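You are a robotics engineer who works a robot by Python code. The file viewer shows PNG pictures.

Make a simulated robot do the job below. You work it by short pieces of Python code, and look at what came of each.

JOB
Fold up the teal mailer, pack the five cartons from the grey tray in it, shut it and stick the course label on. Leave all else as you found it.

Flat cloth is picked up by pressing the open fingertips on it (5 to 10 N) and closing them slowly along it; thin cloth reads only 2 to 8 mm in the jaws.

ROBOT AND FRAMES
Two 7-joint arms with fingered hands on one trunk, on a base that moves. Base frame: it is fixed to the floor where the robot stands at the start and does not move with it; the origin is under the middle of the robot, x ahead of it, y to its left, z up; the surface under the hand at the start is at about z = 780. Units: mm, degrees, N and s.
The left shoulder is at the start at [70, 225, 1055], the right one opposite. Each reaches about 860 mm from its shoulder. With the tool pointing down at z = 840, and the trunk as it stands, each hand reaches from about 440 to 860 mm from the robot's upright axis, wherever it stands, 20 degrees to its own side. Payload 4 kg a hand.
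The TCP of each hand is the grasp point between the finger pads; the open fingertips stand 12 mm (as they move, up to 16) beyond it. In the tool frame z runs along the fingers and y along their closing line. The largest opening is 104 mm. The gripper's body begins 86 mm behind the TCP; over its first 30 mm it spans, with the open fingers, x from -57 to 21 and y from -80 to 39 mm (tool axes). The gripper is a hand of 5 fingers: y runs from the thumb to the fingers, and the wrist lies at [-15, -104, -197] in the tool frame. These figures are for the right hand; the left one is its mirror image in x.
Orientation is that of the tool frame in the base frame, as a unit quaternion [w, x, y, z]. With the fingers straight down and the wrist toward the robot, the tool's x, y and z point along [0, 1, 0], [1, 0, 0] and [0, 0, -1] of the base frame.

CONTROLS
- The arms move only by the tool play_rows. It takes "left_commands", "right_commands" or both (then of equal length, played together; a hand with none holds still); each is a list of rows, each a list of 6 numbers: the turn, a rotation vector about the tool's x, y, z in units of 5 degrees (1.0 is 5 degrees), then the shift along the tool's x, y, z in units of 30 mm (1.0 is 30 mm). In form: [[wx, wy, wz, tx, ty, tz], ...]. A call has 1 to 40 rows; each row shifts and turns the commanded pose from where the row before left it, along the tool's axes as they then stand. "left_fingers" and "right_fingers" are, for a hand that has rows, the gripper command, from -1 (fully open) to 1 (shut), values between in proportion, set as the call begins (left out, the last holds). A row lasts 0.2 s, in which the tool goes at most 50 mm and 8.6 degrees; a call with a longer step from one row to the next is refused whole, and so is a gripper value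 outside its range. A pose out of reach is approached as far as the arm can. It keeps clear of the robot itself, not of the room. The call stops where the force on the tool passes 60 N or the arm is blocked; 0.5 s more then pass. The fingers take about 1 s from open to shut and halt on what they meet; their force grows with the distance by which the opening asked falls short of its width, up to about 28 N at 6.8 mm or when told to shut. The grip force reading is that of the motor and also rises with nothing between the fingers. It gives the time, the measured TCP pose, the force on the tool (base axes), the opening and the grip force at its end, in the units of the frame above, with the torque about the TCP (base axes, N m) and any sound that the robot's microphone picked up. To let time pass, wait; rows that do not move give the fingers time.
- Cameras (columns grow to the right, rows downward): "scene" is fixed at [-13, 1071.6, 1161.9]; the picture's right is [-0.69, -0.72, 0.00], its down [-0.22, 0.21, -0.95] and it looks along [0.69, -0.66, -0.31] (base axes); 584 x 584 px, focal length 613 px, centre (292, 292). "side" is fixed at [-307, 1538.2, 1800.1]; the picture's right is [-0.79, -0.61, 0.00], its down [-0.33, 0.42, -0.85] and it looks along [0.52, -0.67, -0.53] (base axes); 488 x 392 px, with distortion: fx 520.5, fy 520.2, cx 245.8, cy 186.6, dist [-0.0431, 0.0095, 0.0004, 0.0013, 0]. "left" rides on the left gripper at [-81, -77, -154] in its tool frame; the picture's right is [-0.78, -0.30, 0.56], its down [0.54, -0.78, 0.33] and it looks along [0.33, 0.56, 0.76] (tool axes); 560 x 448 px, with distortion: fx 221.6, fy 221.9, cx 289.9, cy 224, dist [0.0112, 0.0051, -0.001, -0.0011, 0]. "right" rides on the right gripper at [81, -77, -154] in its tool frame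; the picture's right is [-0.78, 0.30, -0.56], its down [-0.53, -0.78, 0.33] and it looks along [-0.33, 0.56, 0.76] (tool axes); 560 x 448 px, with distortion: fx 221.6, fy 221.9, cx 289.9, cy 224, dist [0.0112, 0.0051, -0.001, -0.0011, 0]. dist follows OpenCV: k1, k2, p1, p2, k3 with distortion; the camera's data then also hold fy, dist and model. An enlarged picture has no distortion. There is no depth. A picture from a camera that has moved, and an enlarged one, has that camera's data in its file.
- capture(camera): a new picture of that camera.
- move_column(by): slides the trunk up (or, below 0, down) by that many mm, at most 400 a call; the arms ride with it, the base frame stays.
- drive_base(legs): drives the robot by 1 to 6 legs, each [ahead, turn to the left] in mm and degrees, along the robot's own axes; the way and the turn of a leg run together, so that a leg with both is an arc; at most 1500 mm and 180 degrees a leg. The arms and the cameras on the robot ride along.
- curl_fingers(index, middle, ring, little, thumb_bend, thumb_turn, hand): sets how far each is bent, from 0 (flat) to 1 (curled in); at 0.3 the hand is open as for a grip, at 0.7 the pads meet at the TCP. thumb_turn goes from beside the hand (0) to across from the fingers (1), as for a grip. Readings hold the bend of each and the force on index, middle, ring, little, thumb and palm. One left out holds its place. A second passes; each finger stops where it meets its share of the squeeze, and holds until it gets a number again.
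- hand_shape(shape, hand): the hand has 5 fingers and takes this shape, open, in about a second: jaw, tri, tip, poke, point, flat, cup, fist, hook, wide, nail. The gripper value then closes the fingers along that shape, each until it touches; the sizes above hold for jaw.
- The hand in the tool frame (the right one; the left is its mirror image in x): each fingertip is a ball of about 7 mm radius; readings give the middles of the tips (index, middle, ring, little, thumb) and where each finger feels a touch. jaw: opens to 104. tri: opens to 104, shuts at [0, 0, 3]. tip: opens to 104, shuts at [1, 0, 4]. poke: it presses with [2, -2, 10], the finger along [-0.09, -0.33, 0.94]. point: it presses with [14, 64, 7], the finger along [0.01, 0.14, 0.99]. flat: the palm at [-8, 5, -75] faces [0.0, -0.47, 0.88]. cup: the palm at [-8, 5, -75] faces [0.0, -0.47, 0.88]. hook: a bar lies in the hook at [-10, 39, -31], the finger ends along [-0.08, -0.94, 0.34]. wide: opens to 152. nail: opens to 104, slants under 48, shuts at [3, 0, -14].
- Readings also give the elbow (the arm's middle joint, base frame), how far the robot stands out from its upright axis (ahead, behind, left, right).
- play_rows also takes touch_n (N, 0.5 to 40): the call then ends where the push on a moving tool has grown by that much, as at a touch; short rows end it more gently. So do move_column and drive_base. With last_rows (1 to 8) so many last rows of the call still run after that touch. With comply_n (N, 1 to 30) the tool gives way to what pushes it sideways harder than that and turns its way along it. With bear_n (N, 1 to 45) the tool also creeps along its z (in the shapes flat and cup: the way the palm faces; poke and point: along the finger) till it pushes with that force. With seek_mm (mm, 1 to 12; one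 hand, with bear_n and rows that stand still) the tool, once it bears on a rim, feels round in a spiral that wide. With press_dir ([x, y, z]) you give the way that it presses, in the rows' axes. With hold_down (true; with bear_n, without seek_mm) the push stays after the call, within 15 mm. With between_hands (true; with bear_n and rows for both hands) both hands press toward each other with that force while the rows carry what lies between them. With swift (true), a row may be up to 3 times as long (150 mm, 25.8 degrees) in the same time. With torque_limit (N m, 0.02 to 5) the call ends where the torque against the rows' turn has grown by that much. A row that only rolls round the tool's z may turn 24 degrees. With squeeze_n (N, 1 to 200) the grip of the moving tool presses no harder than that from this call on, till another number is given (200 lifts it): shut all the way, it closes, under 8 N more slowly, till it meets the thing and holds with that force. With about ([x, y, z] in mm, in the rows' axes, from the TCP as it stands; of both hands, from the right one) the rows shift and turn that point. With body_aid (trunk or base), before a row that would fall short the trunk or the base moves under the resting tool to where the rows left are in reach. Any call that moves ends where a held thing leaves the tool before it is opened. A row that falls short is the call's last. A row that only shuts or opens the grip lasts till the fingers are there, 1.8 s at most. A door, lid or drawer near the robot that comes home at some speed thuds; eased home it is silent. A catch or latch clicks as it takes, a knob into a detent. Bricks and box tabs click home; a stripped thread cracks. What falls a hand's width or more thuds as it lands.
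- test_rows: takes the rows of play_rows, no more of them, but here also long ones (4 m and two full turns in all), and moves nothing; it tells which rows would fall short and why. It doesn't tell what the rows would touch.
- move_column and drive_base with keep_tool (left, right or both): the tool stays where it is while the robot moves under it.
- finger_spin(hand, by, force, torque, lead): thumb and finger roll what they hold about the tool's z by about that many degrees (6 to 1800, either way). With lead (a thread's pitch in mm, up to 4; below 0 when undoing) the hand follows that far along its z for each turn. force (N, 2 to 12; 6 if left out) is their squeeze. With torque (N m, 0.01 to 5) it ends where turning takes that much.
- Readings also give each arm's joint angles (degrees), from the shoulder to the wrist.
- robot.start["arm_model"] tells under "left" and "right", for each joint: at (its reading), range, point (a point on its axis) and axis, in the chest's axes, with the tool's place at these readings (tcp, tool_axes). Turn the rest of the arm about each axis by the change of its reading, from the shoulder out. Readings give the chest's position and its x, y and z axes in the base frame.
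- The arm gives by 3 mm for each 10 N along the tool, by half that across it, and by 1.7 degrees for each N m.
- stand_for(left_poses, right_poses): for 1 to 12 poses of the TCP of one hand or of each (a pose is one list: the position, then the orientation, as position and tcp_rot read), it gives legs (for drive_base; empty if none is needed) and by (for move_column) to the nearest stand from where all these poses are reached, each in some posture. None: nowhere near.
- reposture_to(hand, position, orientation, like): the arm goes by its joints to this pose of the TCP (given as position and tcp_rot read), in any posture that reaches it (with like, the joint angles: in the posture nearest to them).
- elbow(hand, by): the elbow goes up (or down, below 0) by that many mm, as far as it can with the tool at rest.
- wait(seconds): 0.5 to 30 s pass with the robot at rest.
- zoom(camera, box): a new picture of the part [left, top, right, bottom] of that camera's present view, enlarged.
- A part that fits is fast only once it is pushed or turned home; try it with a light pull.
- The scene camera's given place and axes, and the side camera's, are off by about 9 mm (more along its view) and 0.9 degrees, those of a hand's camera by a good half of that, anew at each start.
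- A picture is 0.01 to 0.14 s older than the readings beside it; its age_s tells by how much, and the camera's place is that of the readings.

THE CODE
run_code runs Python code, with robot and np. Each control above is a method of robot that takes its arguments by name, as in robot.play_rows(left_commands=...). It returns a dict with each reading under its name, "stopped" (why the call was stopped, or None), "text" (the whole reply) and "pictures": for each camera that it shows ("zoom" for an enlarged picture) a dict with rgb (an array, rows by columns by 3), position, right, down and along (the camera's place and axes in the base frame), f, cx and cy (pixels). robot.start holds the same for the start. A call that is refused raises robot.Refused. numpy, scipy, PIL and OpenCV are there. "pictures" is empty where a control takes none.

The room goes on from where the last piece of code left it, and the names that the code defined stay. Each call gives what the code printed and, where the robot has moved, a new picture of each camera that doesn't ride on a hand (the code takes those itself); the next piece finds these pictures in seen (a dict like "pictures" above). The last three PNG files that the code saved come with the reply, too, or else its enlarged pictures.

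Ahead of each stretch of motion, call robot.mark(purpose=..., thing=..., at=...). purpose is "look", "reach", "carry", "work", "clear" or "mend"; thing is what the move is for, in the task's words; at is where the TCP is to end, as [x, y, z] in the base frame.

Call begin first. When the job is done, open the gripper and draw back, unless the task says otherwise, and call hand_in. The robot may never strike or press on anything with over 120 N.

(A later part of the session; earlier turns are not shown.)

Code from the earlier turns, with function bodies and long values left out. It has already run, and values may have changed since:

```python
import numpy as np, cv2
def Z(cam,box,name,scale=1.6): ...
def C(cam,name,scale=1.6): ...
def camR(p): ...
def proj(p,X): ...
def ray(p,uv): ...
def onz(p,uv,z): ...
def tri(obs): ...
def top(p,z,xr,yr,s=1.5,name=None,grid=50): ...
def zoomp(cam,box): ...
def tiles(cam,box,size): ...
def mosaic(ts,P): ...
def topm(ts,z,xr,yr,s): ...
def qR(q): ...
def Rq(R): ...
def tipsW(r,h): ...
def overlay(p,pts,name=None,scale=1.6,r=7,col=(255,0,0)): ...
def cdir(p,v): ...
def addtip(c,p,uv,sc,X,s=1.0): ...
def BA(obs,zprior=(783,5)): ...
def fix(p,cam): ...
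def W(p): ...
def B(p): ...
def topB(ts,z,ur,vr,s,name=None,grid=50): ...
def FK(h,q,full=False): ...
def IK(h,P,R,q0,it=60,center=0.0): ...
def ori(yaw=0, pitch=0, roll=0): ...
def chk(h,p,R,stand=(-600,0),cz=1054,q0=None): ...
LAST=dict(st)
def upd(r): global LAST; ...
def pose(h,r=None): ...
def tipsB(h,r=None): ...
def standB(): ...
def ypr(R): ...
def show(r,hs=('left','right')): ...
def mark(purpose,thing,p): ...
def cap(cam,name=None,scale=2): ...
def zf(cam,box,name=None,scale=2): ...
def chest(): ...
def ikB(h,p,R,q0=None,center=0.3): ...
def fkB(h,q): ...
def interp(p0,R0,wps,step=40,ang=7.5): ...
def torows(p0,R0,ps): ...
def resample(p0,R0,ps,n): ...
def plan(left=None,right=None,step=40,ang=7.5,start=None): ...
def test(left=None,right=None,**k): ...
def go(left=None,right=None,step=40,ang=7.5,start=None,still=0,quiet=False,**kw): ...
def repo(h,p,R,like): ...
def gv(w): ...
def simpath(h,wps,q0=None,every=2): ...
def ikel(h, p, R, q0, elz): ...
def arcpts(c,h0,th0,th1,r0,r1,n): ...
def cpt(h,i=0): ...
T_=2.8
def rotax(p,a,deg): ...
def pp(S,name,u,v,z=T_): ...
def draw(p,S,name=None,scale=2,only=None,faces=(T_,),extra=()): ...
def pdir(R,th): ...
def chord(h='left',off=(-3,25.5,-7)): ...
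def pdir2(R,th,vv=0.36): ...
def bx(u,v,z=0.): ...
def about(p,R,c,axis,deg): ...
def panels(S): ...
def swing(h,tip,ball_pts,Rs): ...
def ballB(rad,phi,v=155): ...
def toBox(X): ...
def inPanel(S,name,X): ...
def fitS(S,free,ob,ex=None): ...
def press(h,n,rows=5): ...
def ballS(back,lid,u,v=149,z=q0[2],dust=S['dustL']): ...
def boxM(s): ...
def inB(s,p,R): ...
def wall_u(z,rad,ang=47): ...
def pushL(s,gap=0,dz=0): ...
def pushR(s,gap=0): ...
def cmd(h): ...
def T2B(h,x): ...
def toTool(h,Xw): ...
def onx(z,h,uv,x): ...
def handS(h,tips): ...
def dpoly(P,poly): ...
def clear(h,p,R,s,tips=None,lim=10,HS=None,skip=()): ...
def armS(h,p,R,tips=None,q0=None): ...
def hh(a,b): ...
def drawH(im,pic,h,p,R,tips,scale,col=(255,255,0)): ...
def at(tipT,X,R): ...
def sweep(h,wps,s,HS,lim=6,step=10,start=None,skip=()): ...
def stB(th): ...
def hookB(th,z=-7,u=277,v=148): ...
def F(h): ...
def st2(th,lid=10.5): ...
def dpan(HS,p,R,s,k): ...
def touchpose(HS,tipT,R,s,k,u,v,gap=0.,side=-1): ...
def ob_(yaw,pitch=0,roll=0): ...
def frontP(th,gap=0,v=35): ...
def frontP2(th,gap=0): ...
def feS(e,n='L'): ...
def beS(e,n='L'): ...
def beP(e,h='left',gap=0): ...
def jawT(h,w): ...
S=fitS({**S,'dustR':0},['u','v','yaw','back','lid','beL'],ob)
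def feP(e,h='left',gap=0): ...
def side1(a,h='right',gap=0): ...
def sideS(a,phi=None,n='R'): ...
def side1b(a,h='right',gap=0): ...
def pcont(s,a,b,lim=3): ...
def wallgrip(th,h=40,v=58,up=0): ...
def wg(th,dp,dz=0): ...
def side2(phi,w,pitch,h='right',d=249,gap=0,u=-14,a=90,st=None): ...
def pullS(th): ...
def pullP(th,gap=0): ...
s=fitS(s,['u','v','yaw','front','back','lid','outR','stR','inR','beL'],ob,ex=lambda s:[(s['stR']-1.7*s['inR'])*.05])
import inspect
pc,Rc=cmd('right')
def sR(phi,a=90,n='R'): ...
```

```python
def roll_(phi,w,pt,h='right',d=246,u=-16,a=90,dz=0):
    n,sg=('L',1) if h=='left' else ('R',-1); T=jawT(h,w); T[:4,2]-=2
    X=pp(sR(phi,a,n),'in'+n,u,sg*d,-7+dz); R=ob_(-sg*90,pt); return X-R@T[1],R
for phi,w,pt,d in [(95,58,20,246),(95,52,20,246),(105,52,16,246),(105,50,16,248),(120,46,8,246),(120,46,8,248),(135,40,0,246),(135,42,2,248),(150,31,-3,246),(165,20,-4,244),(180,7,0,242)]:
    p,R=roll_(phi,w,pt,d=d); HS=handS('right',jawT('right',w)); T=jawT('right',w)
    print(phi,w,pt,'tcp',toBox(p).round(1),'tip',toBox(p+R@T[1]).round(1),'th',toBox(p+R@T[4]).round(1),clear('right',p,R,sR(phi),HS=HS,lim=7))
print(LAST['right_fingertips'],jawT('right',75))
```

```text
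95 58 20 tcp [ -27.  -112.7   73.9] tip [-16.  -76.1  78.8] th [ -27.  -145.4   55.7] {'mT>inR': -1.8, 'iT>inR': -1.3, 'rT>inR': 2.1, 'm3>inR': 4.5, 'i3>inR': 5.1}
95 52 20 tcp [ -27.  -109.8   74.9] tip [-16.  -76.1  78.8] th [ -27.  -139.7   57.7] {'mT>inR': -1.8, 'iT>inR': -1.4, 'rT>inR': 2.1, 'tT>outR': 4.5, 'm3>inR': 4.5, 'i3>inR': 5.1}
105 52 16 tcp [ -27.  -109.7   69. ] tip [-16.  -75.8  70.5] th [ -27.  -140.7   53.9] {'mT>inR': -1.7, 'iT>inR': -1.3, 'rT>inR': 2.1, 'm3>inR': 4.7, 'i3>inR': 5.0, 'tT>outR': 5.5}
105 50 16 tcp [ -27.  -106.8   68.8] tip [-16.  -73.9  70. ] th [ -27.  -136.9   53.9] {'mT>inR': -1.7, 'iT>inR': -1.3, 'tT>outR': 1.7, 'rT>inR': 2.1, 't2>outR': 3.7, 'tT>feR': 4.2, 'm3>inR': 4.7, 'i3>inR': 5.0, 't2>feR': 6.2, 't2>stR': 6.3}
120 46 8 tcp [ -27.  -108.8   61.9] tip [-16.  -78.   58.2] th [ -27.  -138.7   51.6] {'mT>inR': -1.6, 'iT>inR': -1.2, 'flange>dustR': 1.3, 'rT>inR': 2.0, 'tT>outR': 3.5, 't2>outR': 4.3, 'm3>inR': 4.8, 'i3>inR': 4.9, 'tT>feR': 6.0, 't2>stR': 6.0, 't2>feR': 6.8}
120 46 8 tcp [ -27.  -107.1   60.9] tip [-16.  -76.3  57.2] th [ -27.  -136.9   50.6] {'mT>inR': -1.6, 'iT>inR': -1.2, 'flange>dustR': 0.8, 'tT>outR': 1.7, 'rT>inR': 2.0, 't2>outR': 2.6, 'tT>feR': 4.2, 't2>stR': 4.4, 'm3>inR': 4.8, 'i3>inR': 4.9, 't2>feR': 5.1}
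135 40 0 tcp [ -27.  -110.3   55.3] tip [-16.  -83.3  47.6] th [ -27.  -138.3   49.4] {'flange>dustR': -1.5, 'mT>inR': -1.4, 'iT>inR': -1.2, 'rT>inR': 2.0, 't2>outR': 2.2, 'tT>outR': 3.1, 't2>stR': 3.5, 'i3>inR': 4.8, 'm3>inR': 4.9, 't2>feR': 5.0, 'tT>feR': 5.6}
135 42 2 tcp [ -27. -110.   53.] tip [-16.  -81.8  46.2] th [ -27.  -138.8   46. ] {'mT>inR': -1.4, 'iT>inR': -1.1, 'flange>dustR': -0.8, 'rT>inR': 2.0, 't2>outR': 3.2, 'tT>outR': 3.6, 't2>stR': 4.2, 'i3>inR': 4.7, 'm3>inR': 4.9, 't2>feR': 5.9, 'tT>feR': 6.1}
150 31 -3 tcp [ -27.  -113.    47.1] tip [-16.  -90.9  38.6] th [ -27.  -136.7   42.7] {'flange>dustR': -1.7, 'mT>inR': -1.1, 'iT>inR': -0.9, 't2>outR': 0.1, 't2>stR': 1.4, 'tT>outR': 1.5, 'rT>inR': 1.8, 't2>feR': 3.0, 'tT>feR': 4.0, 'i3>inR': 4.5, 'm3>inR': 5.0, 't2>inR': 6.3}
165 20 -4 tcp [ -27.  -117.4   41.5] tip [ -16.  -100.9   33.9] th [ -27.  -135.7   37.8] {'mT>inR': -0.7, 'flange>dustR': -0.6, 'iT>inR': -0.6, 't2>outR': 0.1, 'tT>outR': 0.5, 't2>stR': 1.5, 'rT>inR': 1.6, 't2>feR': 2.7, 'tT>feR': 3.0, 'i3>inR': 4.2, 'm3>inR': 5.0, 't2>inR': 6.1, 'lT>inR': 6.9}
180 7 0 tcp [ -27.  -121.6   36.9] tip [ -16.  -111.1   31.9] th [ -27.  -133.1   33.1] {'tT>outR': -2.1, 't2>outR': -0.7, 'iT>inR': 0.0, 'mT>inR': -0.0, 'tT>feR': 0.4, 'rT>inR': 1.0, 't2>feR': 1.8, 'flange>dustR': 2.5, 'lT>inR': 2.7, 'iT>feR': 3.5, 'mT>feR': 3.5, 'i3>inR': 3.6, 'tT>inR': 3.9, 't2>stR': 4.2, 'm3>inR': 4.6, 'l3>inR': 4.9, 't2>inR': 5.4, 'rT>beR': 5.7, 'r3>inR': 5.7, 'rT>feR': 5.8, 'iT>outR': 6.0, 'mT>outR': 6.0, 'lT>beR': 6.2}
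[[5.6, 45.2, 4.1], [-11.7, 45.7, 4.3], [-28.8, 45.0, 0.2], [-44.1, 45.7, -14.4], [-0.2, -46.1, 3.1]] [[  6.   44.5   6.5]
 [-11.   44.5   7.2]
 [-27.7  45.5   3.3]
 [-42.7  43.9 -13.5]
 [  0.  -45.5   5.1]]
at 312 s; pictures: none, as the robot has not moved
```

```python
def roll_(phi,w,pt,h='right',d=246,u=-20,a=90,dz=0,rl=0):
    n,sg=('L',1) if h=='left' else ('R',-1); T=jawT(h,w); T[:4,2]-=2.5; T[4,2]-=2
    X=pp(sR(phi,a,n),'in'+n,u,sg*d,-7+dz); R=ob_(-sg*90,pt,rl); return X-R@T[1],R
P1=roll_(92,60,20,d=246); P2=roll_(108,48,15,d=247)
st={'right':cmd('right')}
test(right=[P1,P2],start=st,step=8)
mark('work','right side wall of the mailer',roll_(180,7,0,d=242)[0])
go(right=[P1],start=st,step=8,right_fingers=gv(60))
print(np.round([toBox(x) for x in tipsB('right')],1))
go(right=[P2],start={'right':P1},step=6,right_fingers=gv(48))
print(np.round([toBox(x) for x in tipsB('right')],1)); show(LAST|{'text':''},['left'])
pS=zf('side',[190,150,310,270],'a.png',2); pR=cap('right','b.png',2); pL=cap('left','c.png',2)
```

```text
rows 5 every row is in reach
right fingertips at the last pose, as now bent (base frame): [[440.0, 468.0, 855.0], [457.0, 469.0, 854.0], [474.0, 469.0, 858.0], [489.0, 467.0, 872.0], [451.0, 380.0, 832.0]]
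t 315.5 stopped: None | stand [-722.4    4.5    0.7] cz 1116.4
  right p [-156.3  -82.4   76.5] ypr [86.2 20.1  0.6] F [-0.1 -0.9  3.7] w 55.9 ff [0.0, 2.2, 0.0, 0.0, 0.0, 0.1] q [ 54.  36. -50.  81. 107. -67. -60.] el [-419. -397.  183.]
  > right_touch: [-, [-11.4, 34.6, 11.7], -, -, -]
  > right joints allow a turn about the tool's z of: [210.0, -120.0]
[[ -33.7  -79.1   84.6]
 [ -16.8  -79.3   84.4]
 [  -1.2  -78.4   89.1]
 [  15.   -82.   100.9]
 [ -28.  -146.4   61.9]]
t 316.8 stopped: None | stand [-722.4    4.5    0.7] cz 1116.4
  right p [-157.3  -74.4   66. ] ypr [86.  15.1  0.6] F [0.3 0.4 0.1] w 40.0 ff [3.2, 0.6, 0.0, 0.1, 3.4, 0.1] q [ 56.  35. -54.  81. 102. -67. -56.] el [-409. -394.  192.]
  > right_touch: [[9.6, 25.7, 10.6], [-14.7, 27.6, 10.7], -, -, [0.6, -13.5, 2.3]]
  > right joints allow a turn about the tool's z of: [210.0, -120.0]
[[ -35.7  -80.2   69.7]
 [ -18.5  -78.1   70.7]
 [  -2.7  -75.8   73.6]
 [  14.1  -77.    86. ]
 [ -31.  -123.8   59.8]]
t 316.8 stopped: None | stand [-722.4    4.5    0.7] cz 1116.4
  left p [-103.3  214.6  176.5] ypr [-33.1   6.9   0.4] F [ 0.1 -0.3  0.5] w 95.0 ff [0.0, 0.0, 0.1, 0.0, 0.0, 0.0] q [ 64.  46. -48.  96.  69. -70.   5.] el [-440.  461.  243.]
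at 320 s; pictures: scene, side, a.png, b.png, c.png
```

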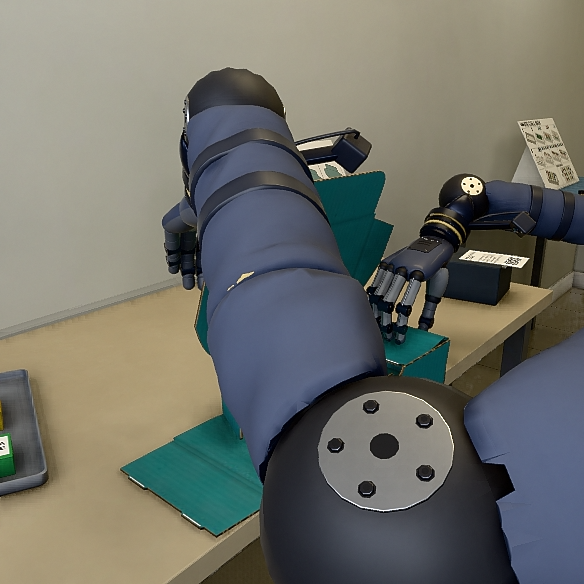

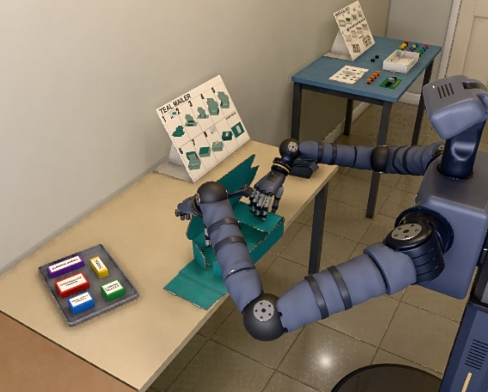

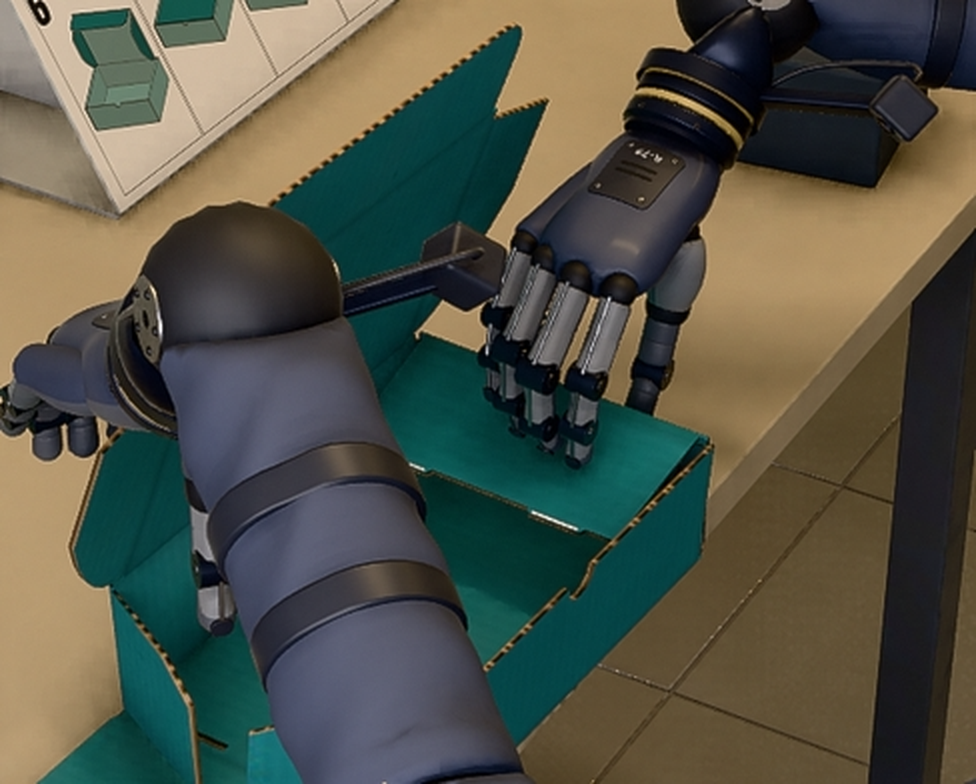

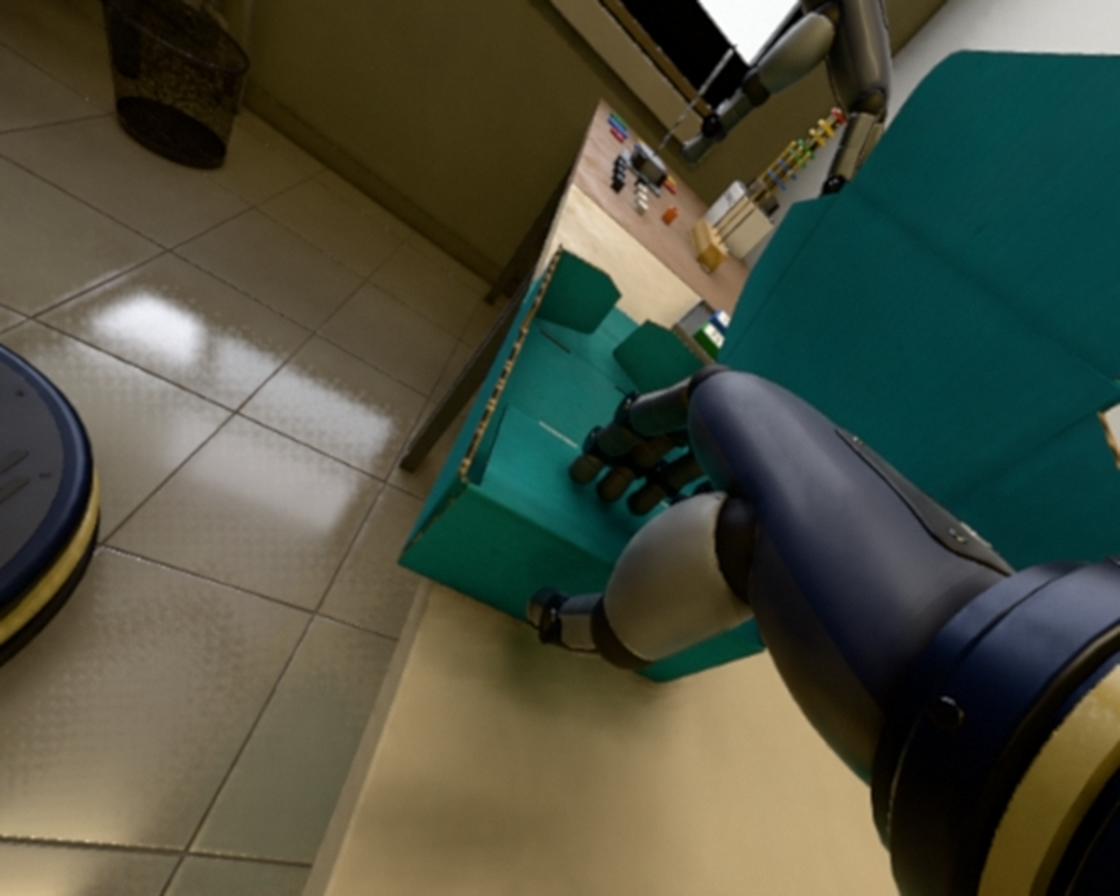

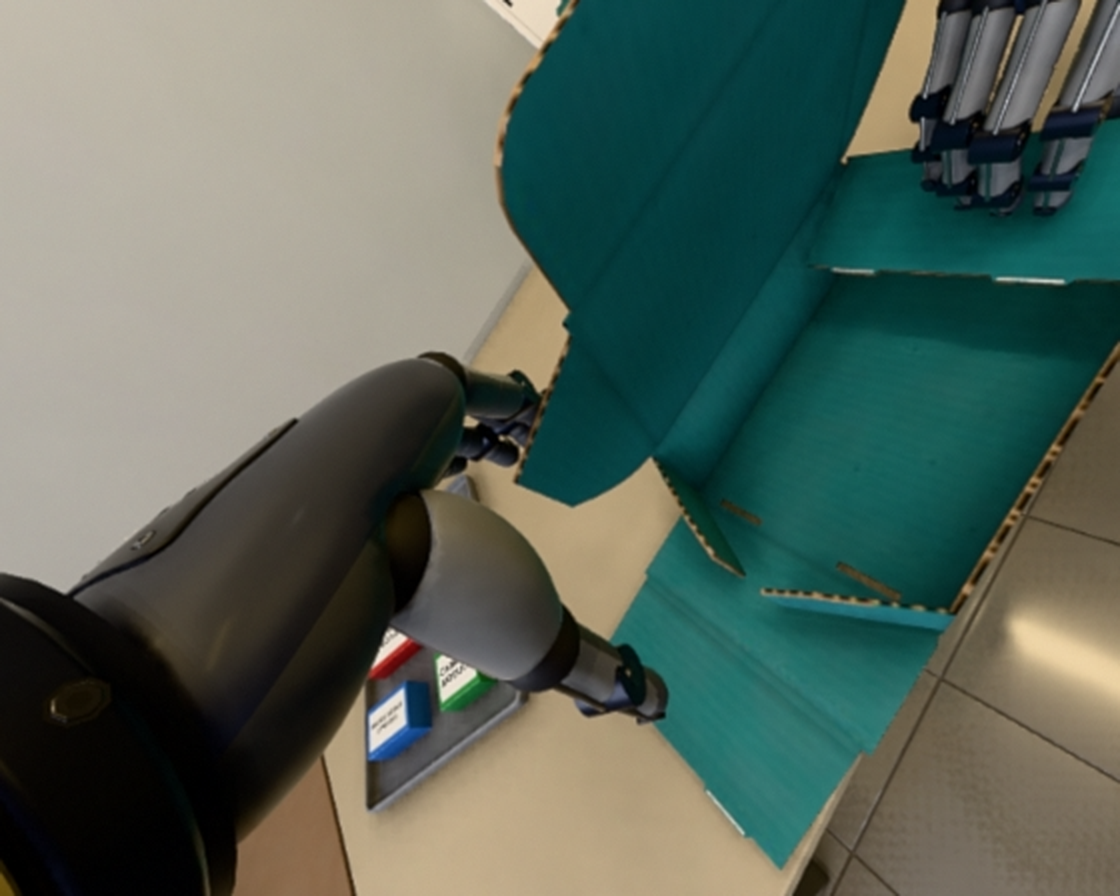

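```python
ob=[(pL,2,(782,868),'inL',-75.5,273),(pL,2,(645,573),'outL',82.7,197),(pL,2,(875,745),'outL',-82.7,197),
    (pL,2,(812,267),'inR',75.5,-273,0),(pL,2,(1064,281),'inR',-57,-276.5,0),(pS,2,(578,528),'inR',-57,-276.5,0),(pS,2,(420,335),'outR',82.7,-197,0),(pS,2,(712,446),'front',-152.5,-123,0),(pL,2,(950,612),'front',-152.5,123,0),(pL,2,(655,457),'back',152.2,123),
    (pS,2,(517,25),'tuck',376.5,-100,T_)]
s=fitS(S,['u','v','yaw','front','back','outR','inR'],ob[:-1])
draw(pS,s,'a.png'); draw(pL,s,'c.png'); draw(pR,s,'b.png')
```

```text
{'u': -121.29, 'v': 37.76, 'yaw': -2.46, 'front': 86.95, 'back': 87.84, 'outR': 90.97, 'inR': 59.4} res [0.2 1.5 3.3 3.5 1.5 2.2 2.1 1.7 1.3 0.3] []
at 320 s; pictures: a.png, c.png, b.png
```

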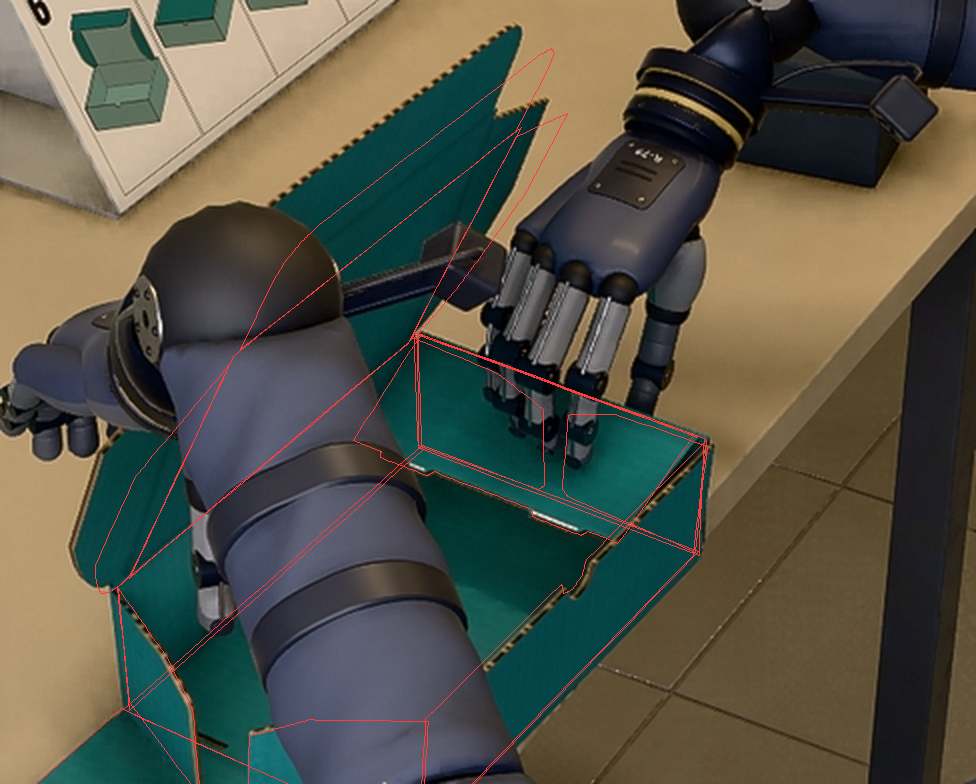

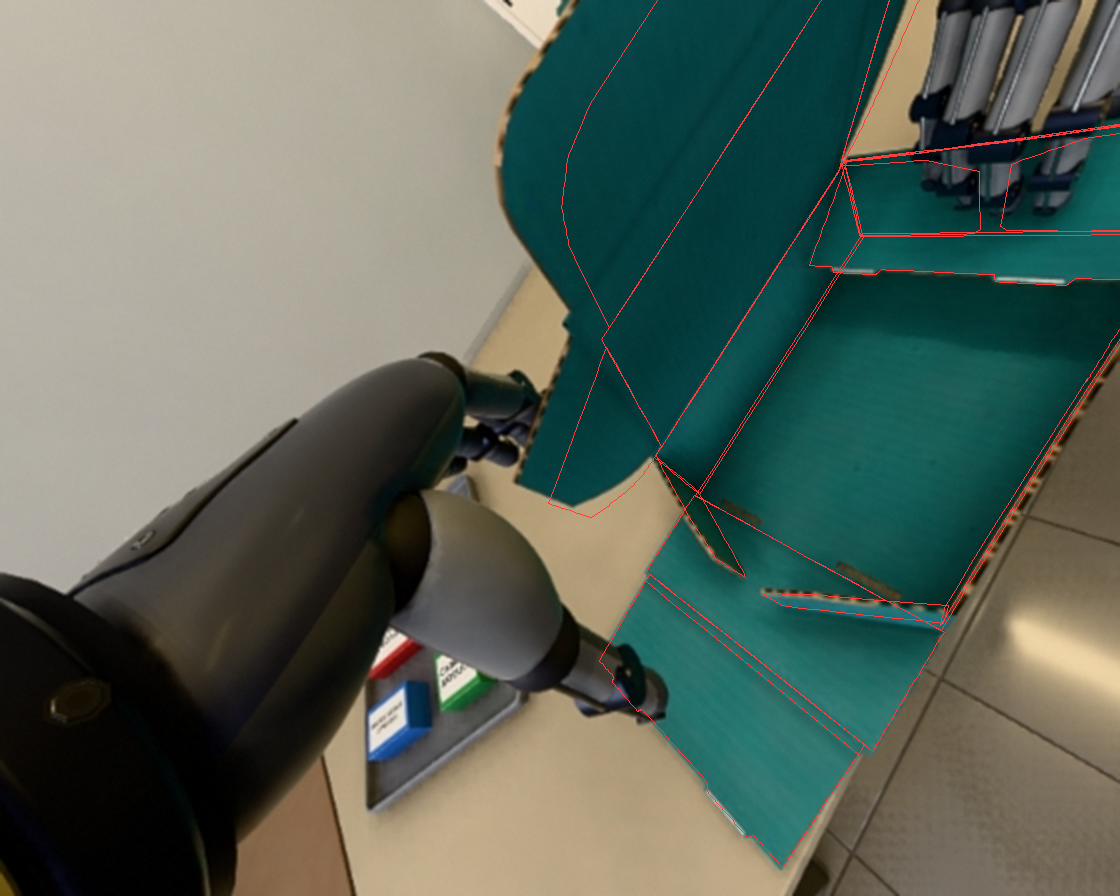

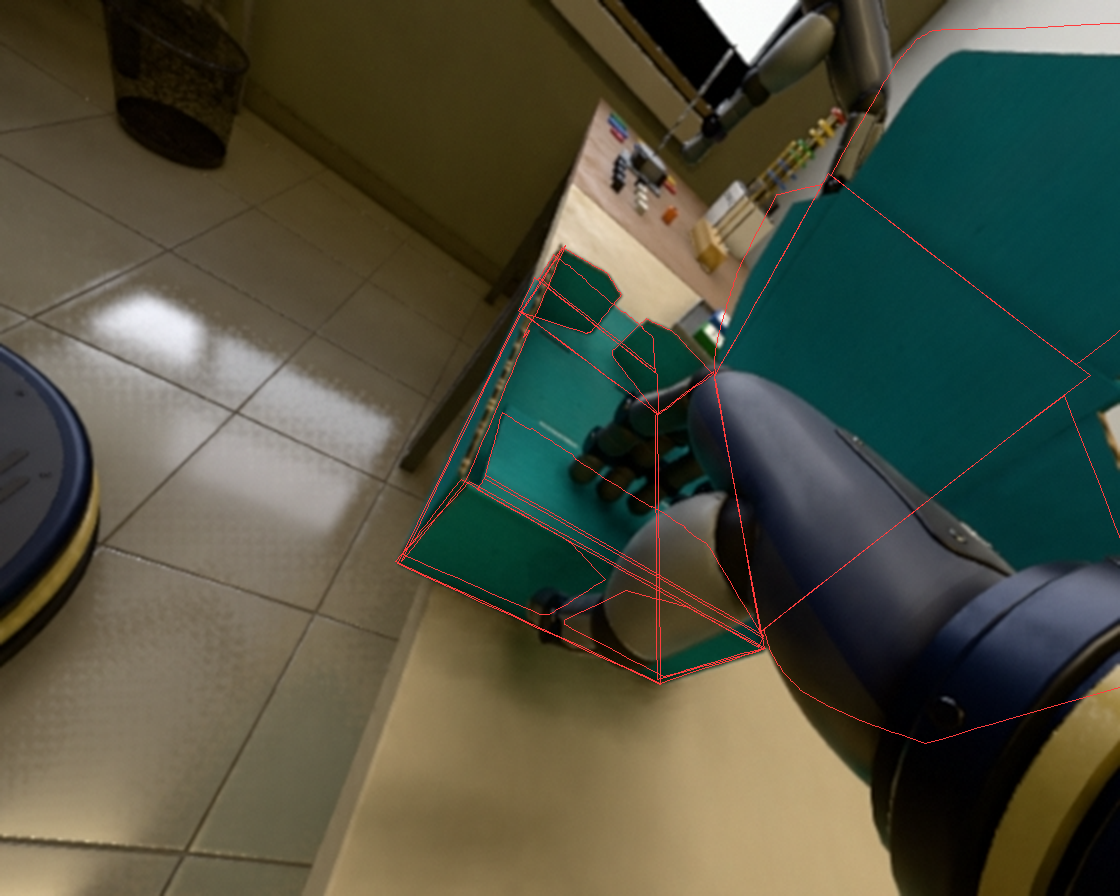

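```python
S.update(s); S.update(lid=16)
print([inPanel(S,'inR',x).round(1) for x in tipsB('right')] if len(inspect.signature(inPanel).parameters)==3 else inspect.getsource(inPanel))
print(np.round([toBox(x) for x in tipsB('right')],1), LAST['right_fingertips'])
pc,Rc=cmd('right'); print('cmd',toBox(pc),ypr(Rc),'meas',toBox(pose('right')[0]))
for phi,w,pt,d in [(110,42,15,239),(135,36,5,241),(150,28,0,242),(165,18,-2,242),(180,7,0,242)]:
    p,R=roll_(phi,w,pt,d=d); HS=handS('right',jawT('right',w)); T=jawT('right',w)
    print(phi,w,pt,'tcp',toBox(p).round(1),'tip',toBox(p+R@T[1]).round(1),'th',toBox(p+R@T[4]).round(1),clear('right',p,R,sR(phi),HS=HS,lim=4))
```

```text
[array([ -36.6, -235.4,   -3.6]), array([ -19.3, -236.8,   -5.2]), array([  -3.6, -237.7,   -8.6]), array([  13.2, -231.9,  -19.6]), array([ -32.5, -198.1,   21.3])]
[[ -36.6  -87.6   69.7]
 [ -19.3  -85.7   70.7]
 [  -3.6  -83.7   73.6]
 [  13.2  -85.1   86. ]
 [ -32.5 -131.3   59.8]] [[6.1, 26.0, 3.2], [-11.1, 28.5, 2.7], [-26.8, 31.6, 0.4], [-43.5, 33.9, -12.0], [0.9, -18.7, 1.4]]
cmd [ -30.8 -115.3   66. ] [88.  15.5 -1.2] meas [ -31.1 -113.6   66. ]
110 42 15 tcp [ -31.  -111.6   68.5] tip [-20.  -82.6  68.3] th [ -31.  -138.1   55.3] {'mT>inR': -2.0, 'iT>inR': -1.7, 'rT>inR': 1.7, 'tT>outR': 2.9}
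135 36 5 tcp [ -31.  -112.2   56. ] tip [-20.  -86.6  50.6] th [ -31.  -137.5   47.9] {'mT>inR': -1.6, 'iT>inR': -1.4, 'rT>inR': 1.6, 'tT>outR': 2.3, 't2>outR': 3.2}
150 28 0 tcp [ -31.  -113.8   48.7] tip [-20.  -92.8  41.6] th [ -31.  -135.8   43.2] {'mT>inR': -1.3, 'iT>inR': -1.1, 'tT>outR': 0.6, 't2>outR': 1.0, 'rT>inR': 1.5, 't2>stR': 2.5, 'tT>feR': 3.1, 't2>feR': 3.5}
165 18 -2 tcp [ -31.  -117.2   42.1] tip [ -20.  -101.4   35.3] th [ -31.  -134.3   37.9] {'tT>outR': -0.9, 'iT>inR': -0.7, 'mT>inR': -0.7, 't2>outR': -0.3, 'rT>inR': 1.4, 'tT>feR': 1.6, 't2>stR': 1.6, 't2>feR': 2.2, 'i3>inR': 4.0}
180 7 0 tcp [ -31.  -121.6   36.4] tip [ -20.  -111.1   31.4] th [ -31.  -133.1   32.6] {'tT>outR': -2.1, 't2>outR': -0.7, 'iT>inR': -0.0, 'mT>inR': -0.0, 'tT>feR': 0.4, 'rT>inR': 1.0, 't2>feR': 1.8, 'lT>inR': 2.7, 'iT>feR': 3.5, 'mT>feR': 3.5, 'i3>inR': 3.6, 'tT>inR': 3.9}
at 322 s; pictures: scene, side
```

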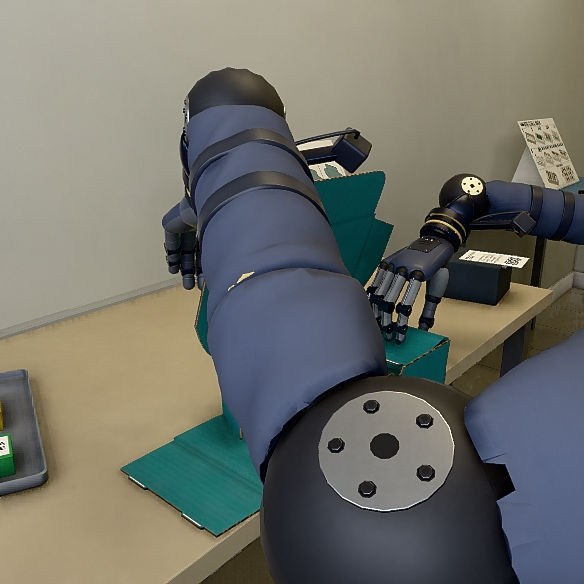

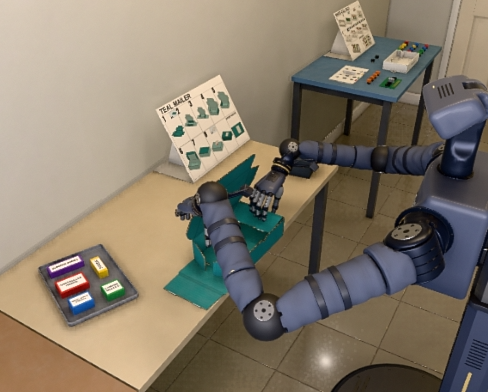

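```python
P3=roll_(138,34,5,d=241); P4=roll_(162,19,-1,d=242)
go(right=[P3],start={'right':(pc,Rc)},step=6,right_fingers=gv(36))
print(np.round([toBox(x) for x in tipsB('right')],1))
if LAST.get('stopped') is None and max(LAST['right_finger forces'])<12:
    go(right=[P4],start={'right':P3},step=6,right_fingers=gv(20))
    print(np.round([toBox(x) for x in tipsB('right')],1))
pS=zf('side',[190,150,310,270],'a.png',2); pR=cap('right','b.png',2); pL=cap('left','c.png',2)
```

```text
t 325.3 stopped: None | stand [-722.4    4.5    0.7] cz 1116.5
  right p [-156.6  -71.6   57.5] ypr [86.4  4.7  1.5] F [ 0.2 -0.   4.1] w 37.5 ff [3.1, 0.5, 0.3, 0.1, 0.2, 0.1] q [ 61.  32. -59.  80.  95. -71. -49.] el [-393. -377.  206.]
  > right_touch: [[5.4, 21.8, 8.6], [-14.6, 28.3, 12.1], -, -, [-0.8, -15.3, 2.2]]
  > right joints allow a turn about the tool's z of: [210.0, -120.0]
[[ -37.2  -85.8   55.6]
 [ -18.5  -81.    55.6]
 [  -2.5  -87.    59.2]
 [  11.6  -85.4   71. ]
 [ -30.4 -133.5   53.9]]
t 326.6 stopped: stopped in row 2 (right hand): the held thing left the tool; the commanded pose is now the measured one | stand [-722.4    4.5    0.7] cz 1116.4
  right p [-158.2  -74.3   49.3] ypr [86.   1.   1.8] F [-0.5 -0.2 -0.5] w 34.8 ff [1.9, 0.5, 0.2, 0.1, 2.7, 0.1] q [ 62.  31. -61.  80.  92. -72. -47.] el [-389. -372.  206.]
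  > right_touch: [[6.1, 19.0, 7.2], [-12.9, 21.4, 8.6], -, -, [-0.4, -14.9, 2.5]]
  > right joints allow a turn about the tool's z of: [210.0, -120.0]
  > stopped in row 2 (right hand): the held thing left the tool; the commanded pose is now the measured one
[[ -37.5  -90.3   46.3]
 [ -20.9  -88.5   46.3]
 [  -4.3  -91.8   48.5]
 [  10.5  -93.4   61. ]
 [ -33.2 -133.5   47.3]]
at 330 s; pictures: scene, side, a.png, b.png, c.png
```

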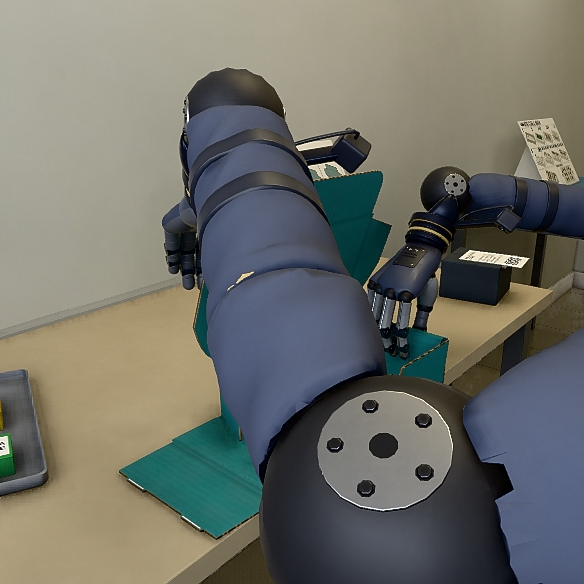

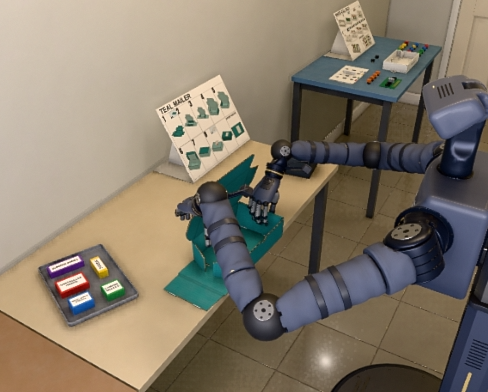

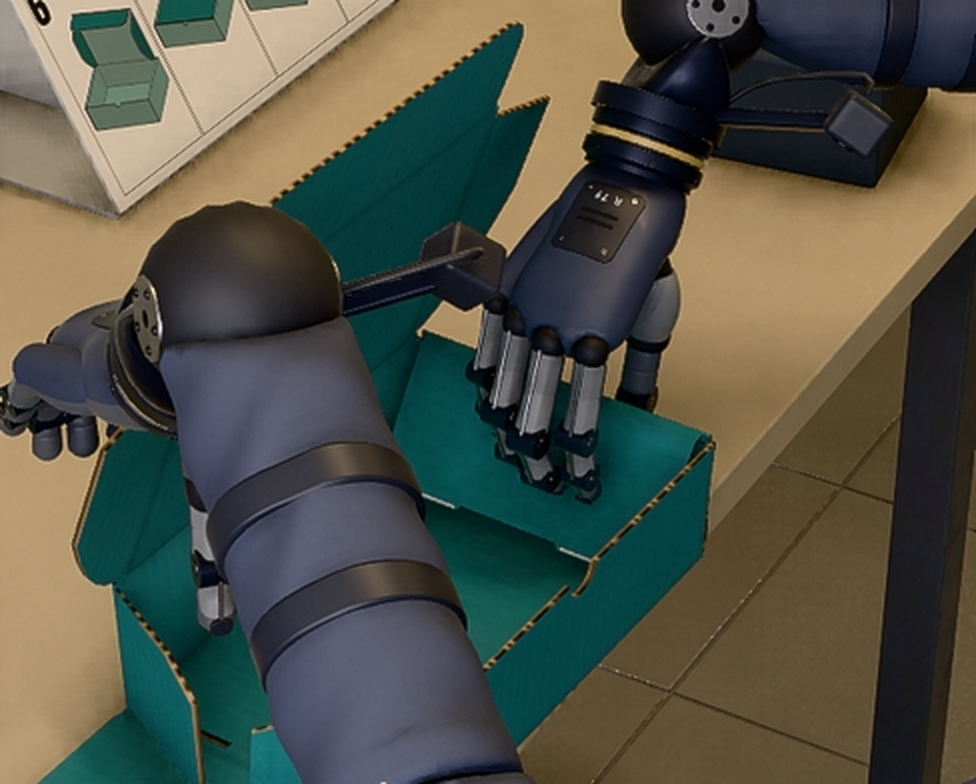

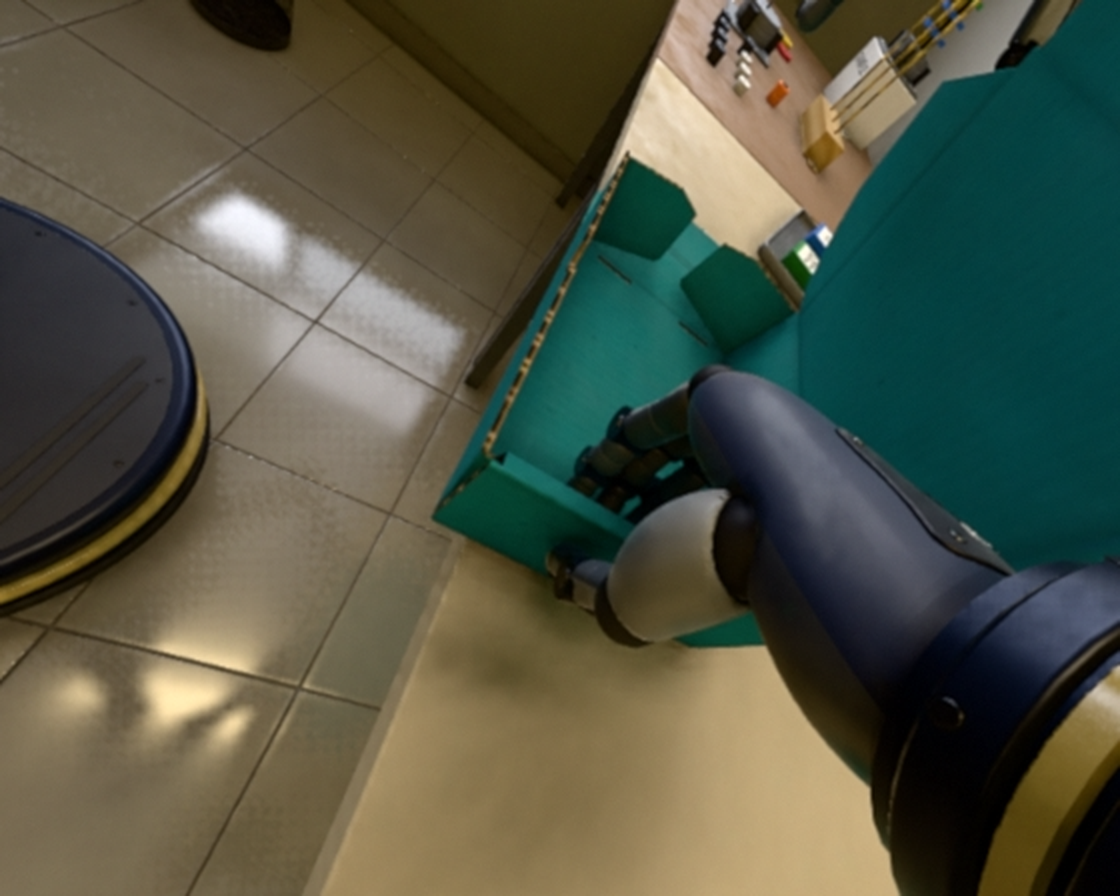

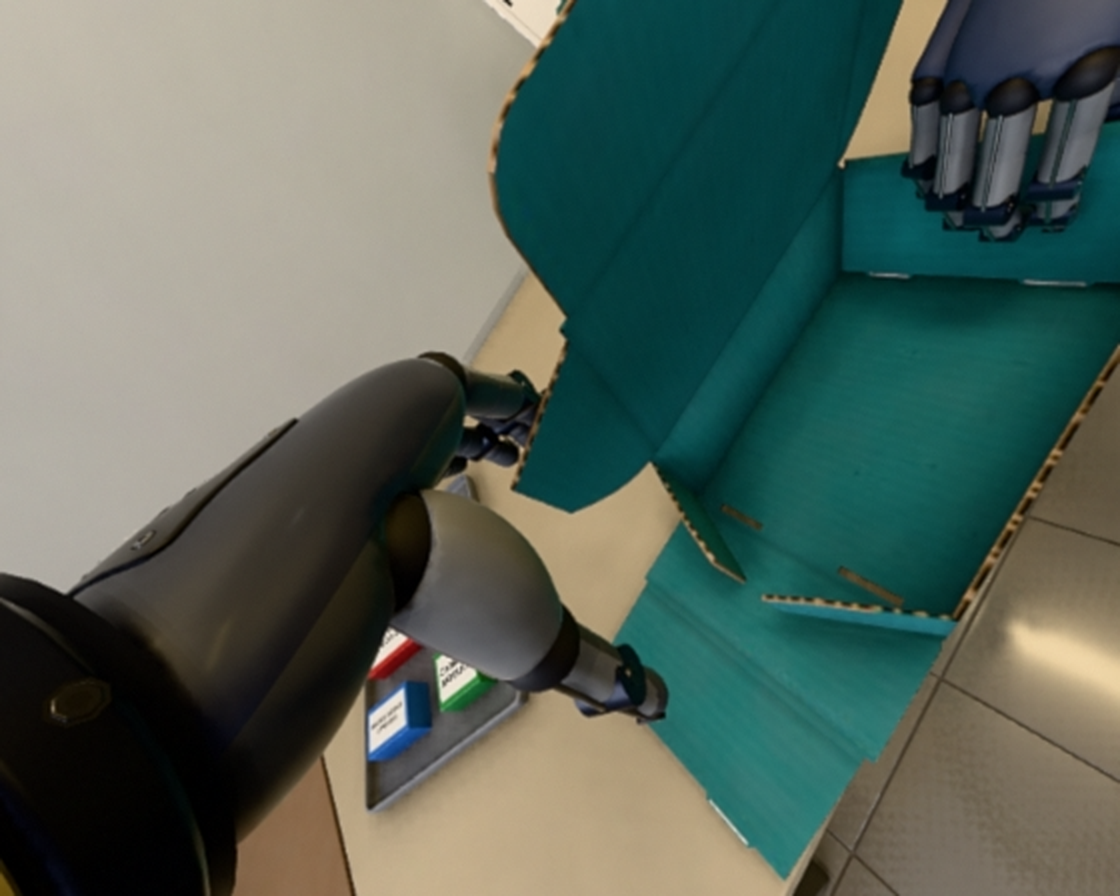

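```python
P5=roll_(176,9,-1,d=242); P5=(P5[0]+[0,1.0,0],P5[1])
go(right=[P5],step=4,right_fingers=1,squeeze_n=14,still=3)
print(np.round([toBox(x) for x in tipsB('right')],1)); print(LAST['text'])
pS=zf('side',[190,150,310,270],'a.png',2); pR=cap('right','b.png',2); pL=cap('left','c.png',2)
```

```text
t 333.3 stopped: None | stand [-722.4    4.5    0.7] cz 1116.5
  right p [-157.2  -76.    45.9] ypr [88.  -0.4 -0.7] F [-0.3  0.4 13.6] w 20.7 ff [10.9, 3.6, 1.8, 0.1, 13.4, 0.0] q [ 62.  31. -62.  80.  91. -72. -49.] el [-389. -372.  206.]
  > left_mean force: [0.22, 0.09, 0.23]
  > right_mean force: [-0.78, 0.53, 13.94]
  > right_touch: [[5.4, 12.3, 5.1], [-11.0, 12.1, 5.3], [-27.1, 10.5, 2.3], -, [0.7, -7.3, 0.9]]
  > right joints allow a turn about the tool's z of: [210.0, -120.0]
[[ -37.3  -99.9   43. ]
 [ -20.4  -97.9   41.5]
 [  -3.7  -99.7   46.1]
 [  10.9  -99.7   58.3]
 [ -31.9 -127.7   44.4]]
time: 333.3
left_position: [465.0, 718.4, 955.9]
left_tcp_rot: [0.051, 0.846, 0.53, 0.035]
left_wrist_force: [0.2, 0.1, -1.3]
left_mean force: [0.22, 0.09, 0.23]
left_torque: [-0.01, 0.0, 0.03]
left_gripper_width: 95.0
left_grasp_force: 0.1
left_shape: jaw
left_bend: [0.31, 0.3, 0.3, 0.3, 0.34, 0.97]
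left_finger forces: [0.2, 0.0, 0.1, 0.0, 0.0, 0.1]
left_fingertips: [[-5.7, 59.6, 2.2], [11.2, 58.5, 3.9], [28.3, 59.5, 0.4], [42.2, 56.6, -19.0], [-0.2, -58.9, 2.2]]
left_joint angles: [63.6, 46.2, -47.8, 95.7, 68.6, -69.4, 5.3]
left_elbow: [103.4, 920.0, 1023.7]
right_position: [449.4, 422.5, 825.4]
right_tcp_rot: [0.006, -0.046, 0.999, -0.003]
right_wrist_force: [-0.4, 0.4, 13.6]
right_mean force: [-0.78, 0.53, 13.94]
right_torque: [0.16, 0.01, 0.02]
right_gripper_width: 20.7
right_grasp_force: 13.9
right_shape: jaw
right_bend: [0.64, 0.63, 0.63, 0.66, 0.63, 1.0]
right_finger forces: [10.9, 3.6, 1.8, 0.1, 13.4, 0.0]
right_fingertips: [[6.2, 15.3, 2.7], [-10.7, 17.2, 4.4], [-27.4, 15.2, 0.0], [-42.1, 15.0, -12.0], [1.1, -12.5, 1.6]]
right_touch: [[5.4, 12.3, 5.1], [-11.0, 12.1, 5.3], [-27.1, 10.5, 2.3], -, [0.7, -7.3, 0.9]]
right_joint angles: [62.2, 31.1, -61.5, 80.1, 90.9, -72.3, -48.7]
right_elbow: [257.0, 99.4, 986.0]
right joints allow a turn about the tool's z of: [210.0, -120.0]
trunk travel left (down, up): [-612.0, 328.0]
robot x, y, heading: [-121.5, 431.2, 7.9]
stands out: [701.0, 270.0, 534.0, 460.0]
chest position: [-124.9, 432.8, 1116.5]
chest axes: [[0.9908, 0.1352, 0.0015], [-0.1352, 0.9908, -0.0004], [-0.0015, 0.0002, 1.0]]
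at 336 s; pictures: scene, side, a.png, b.png, c.png
```

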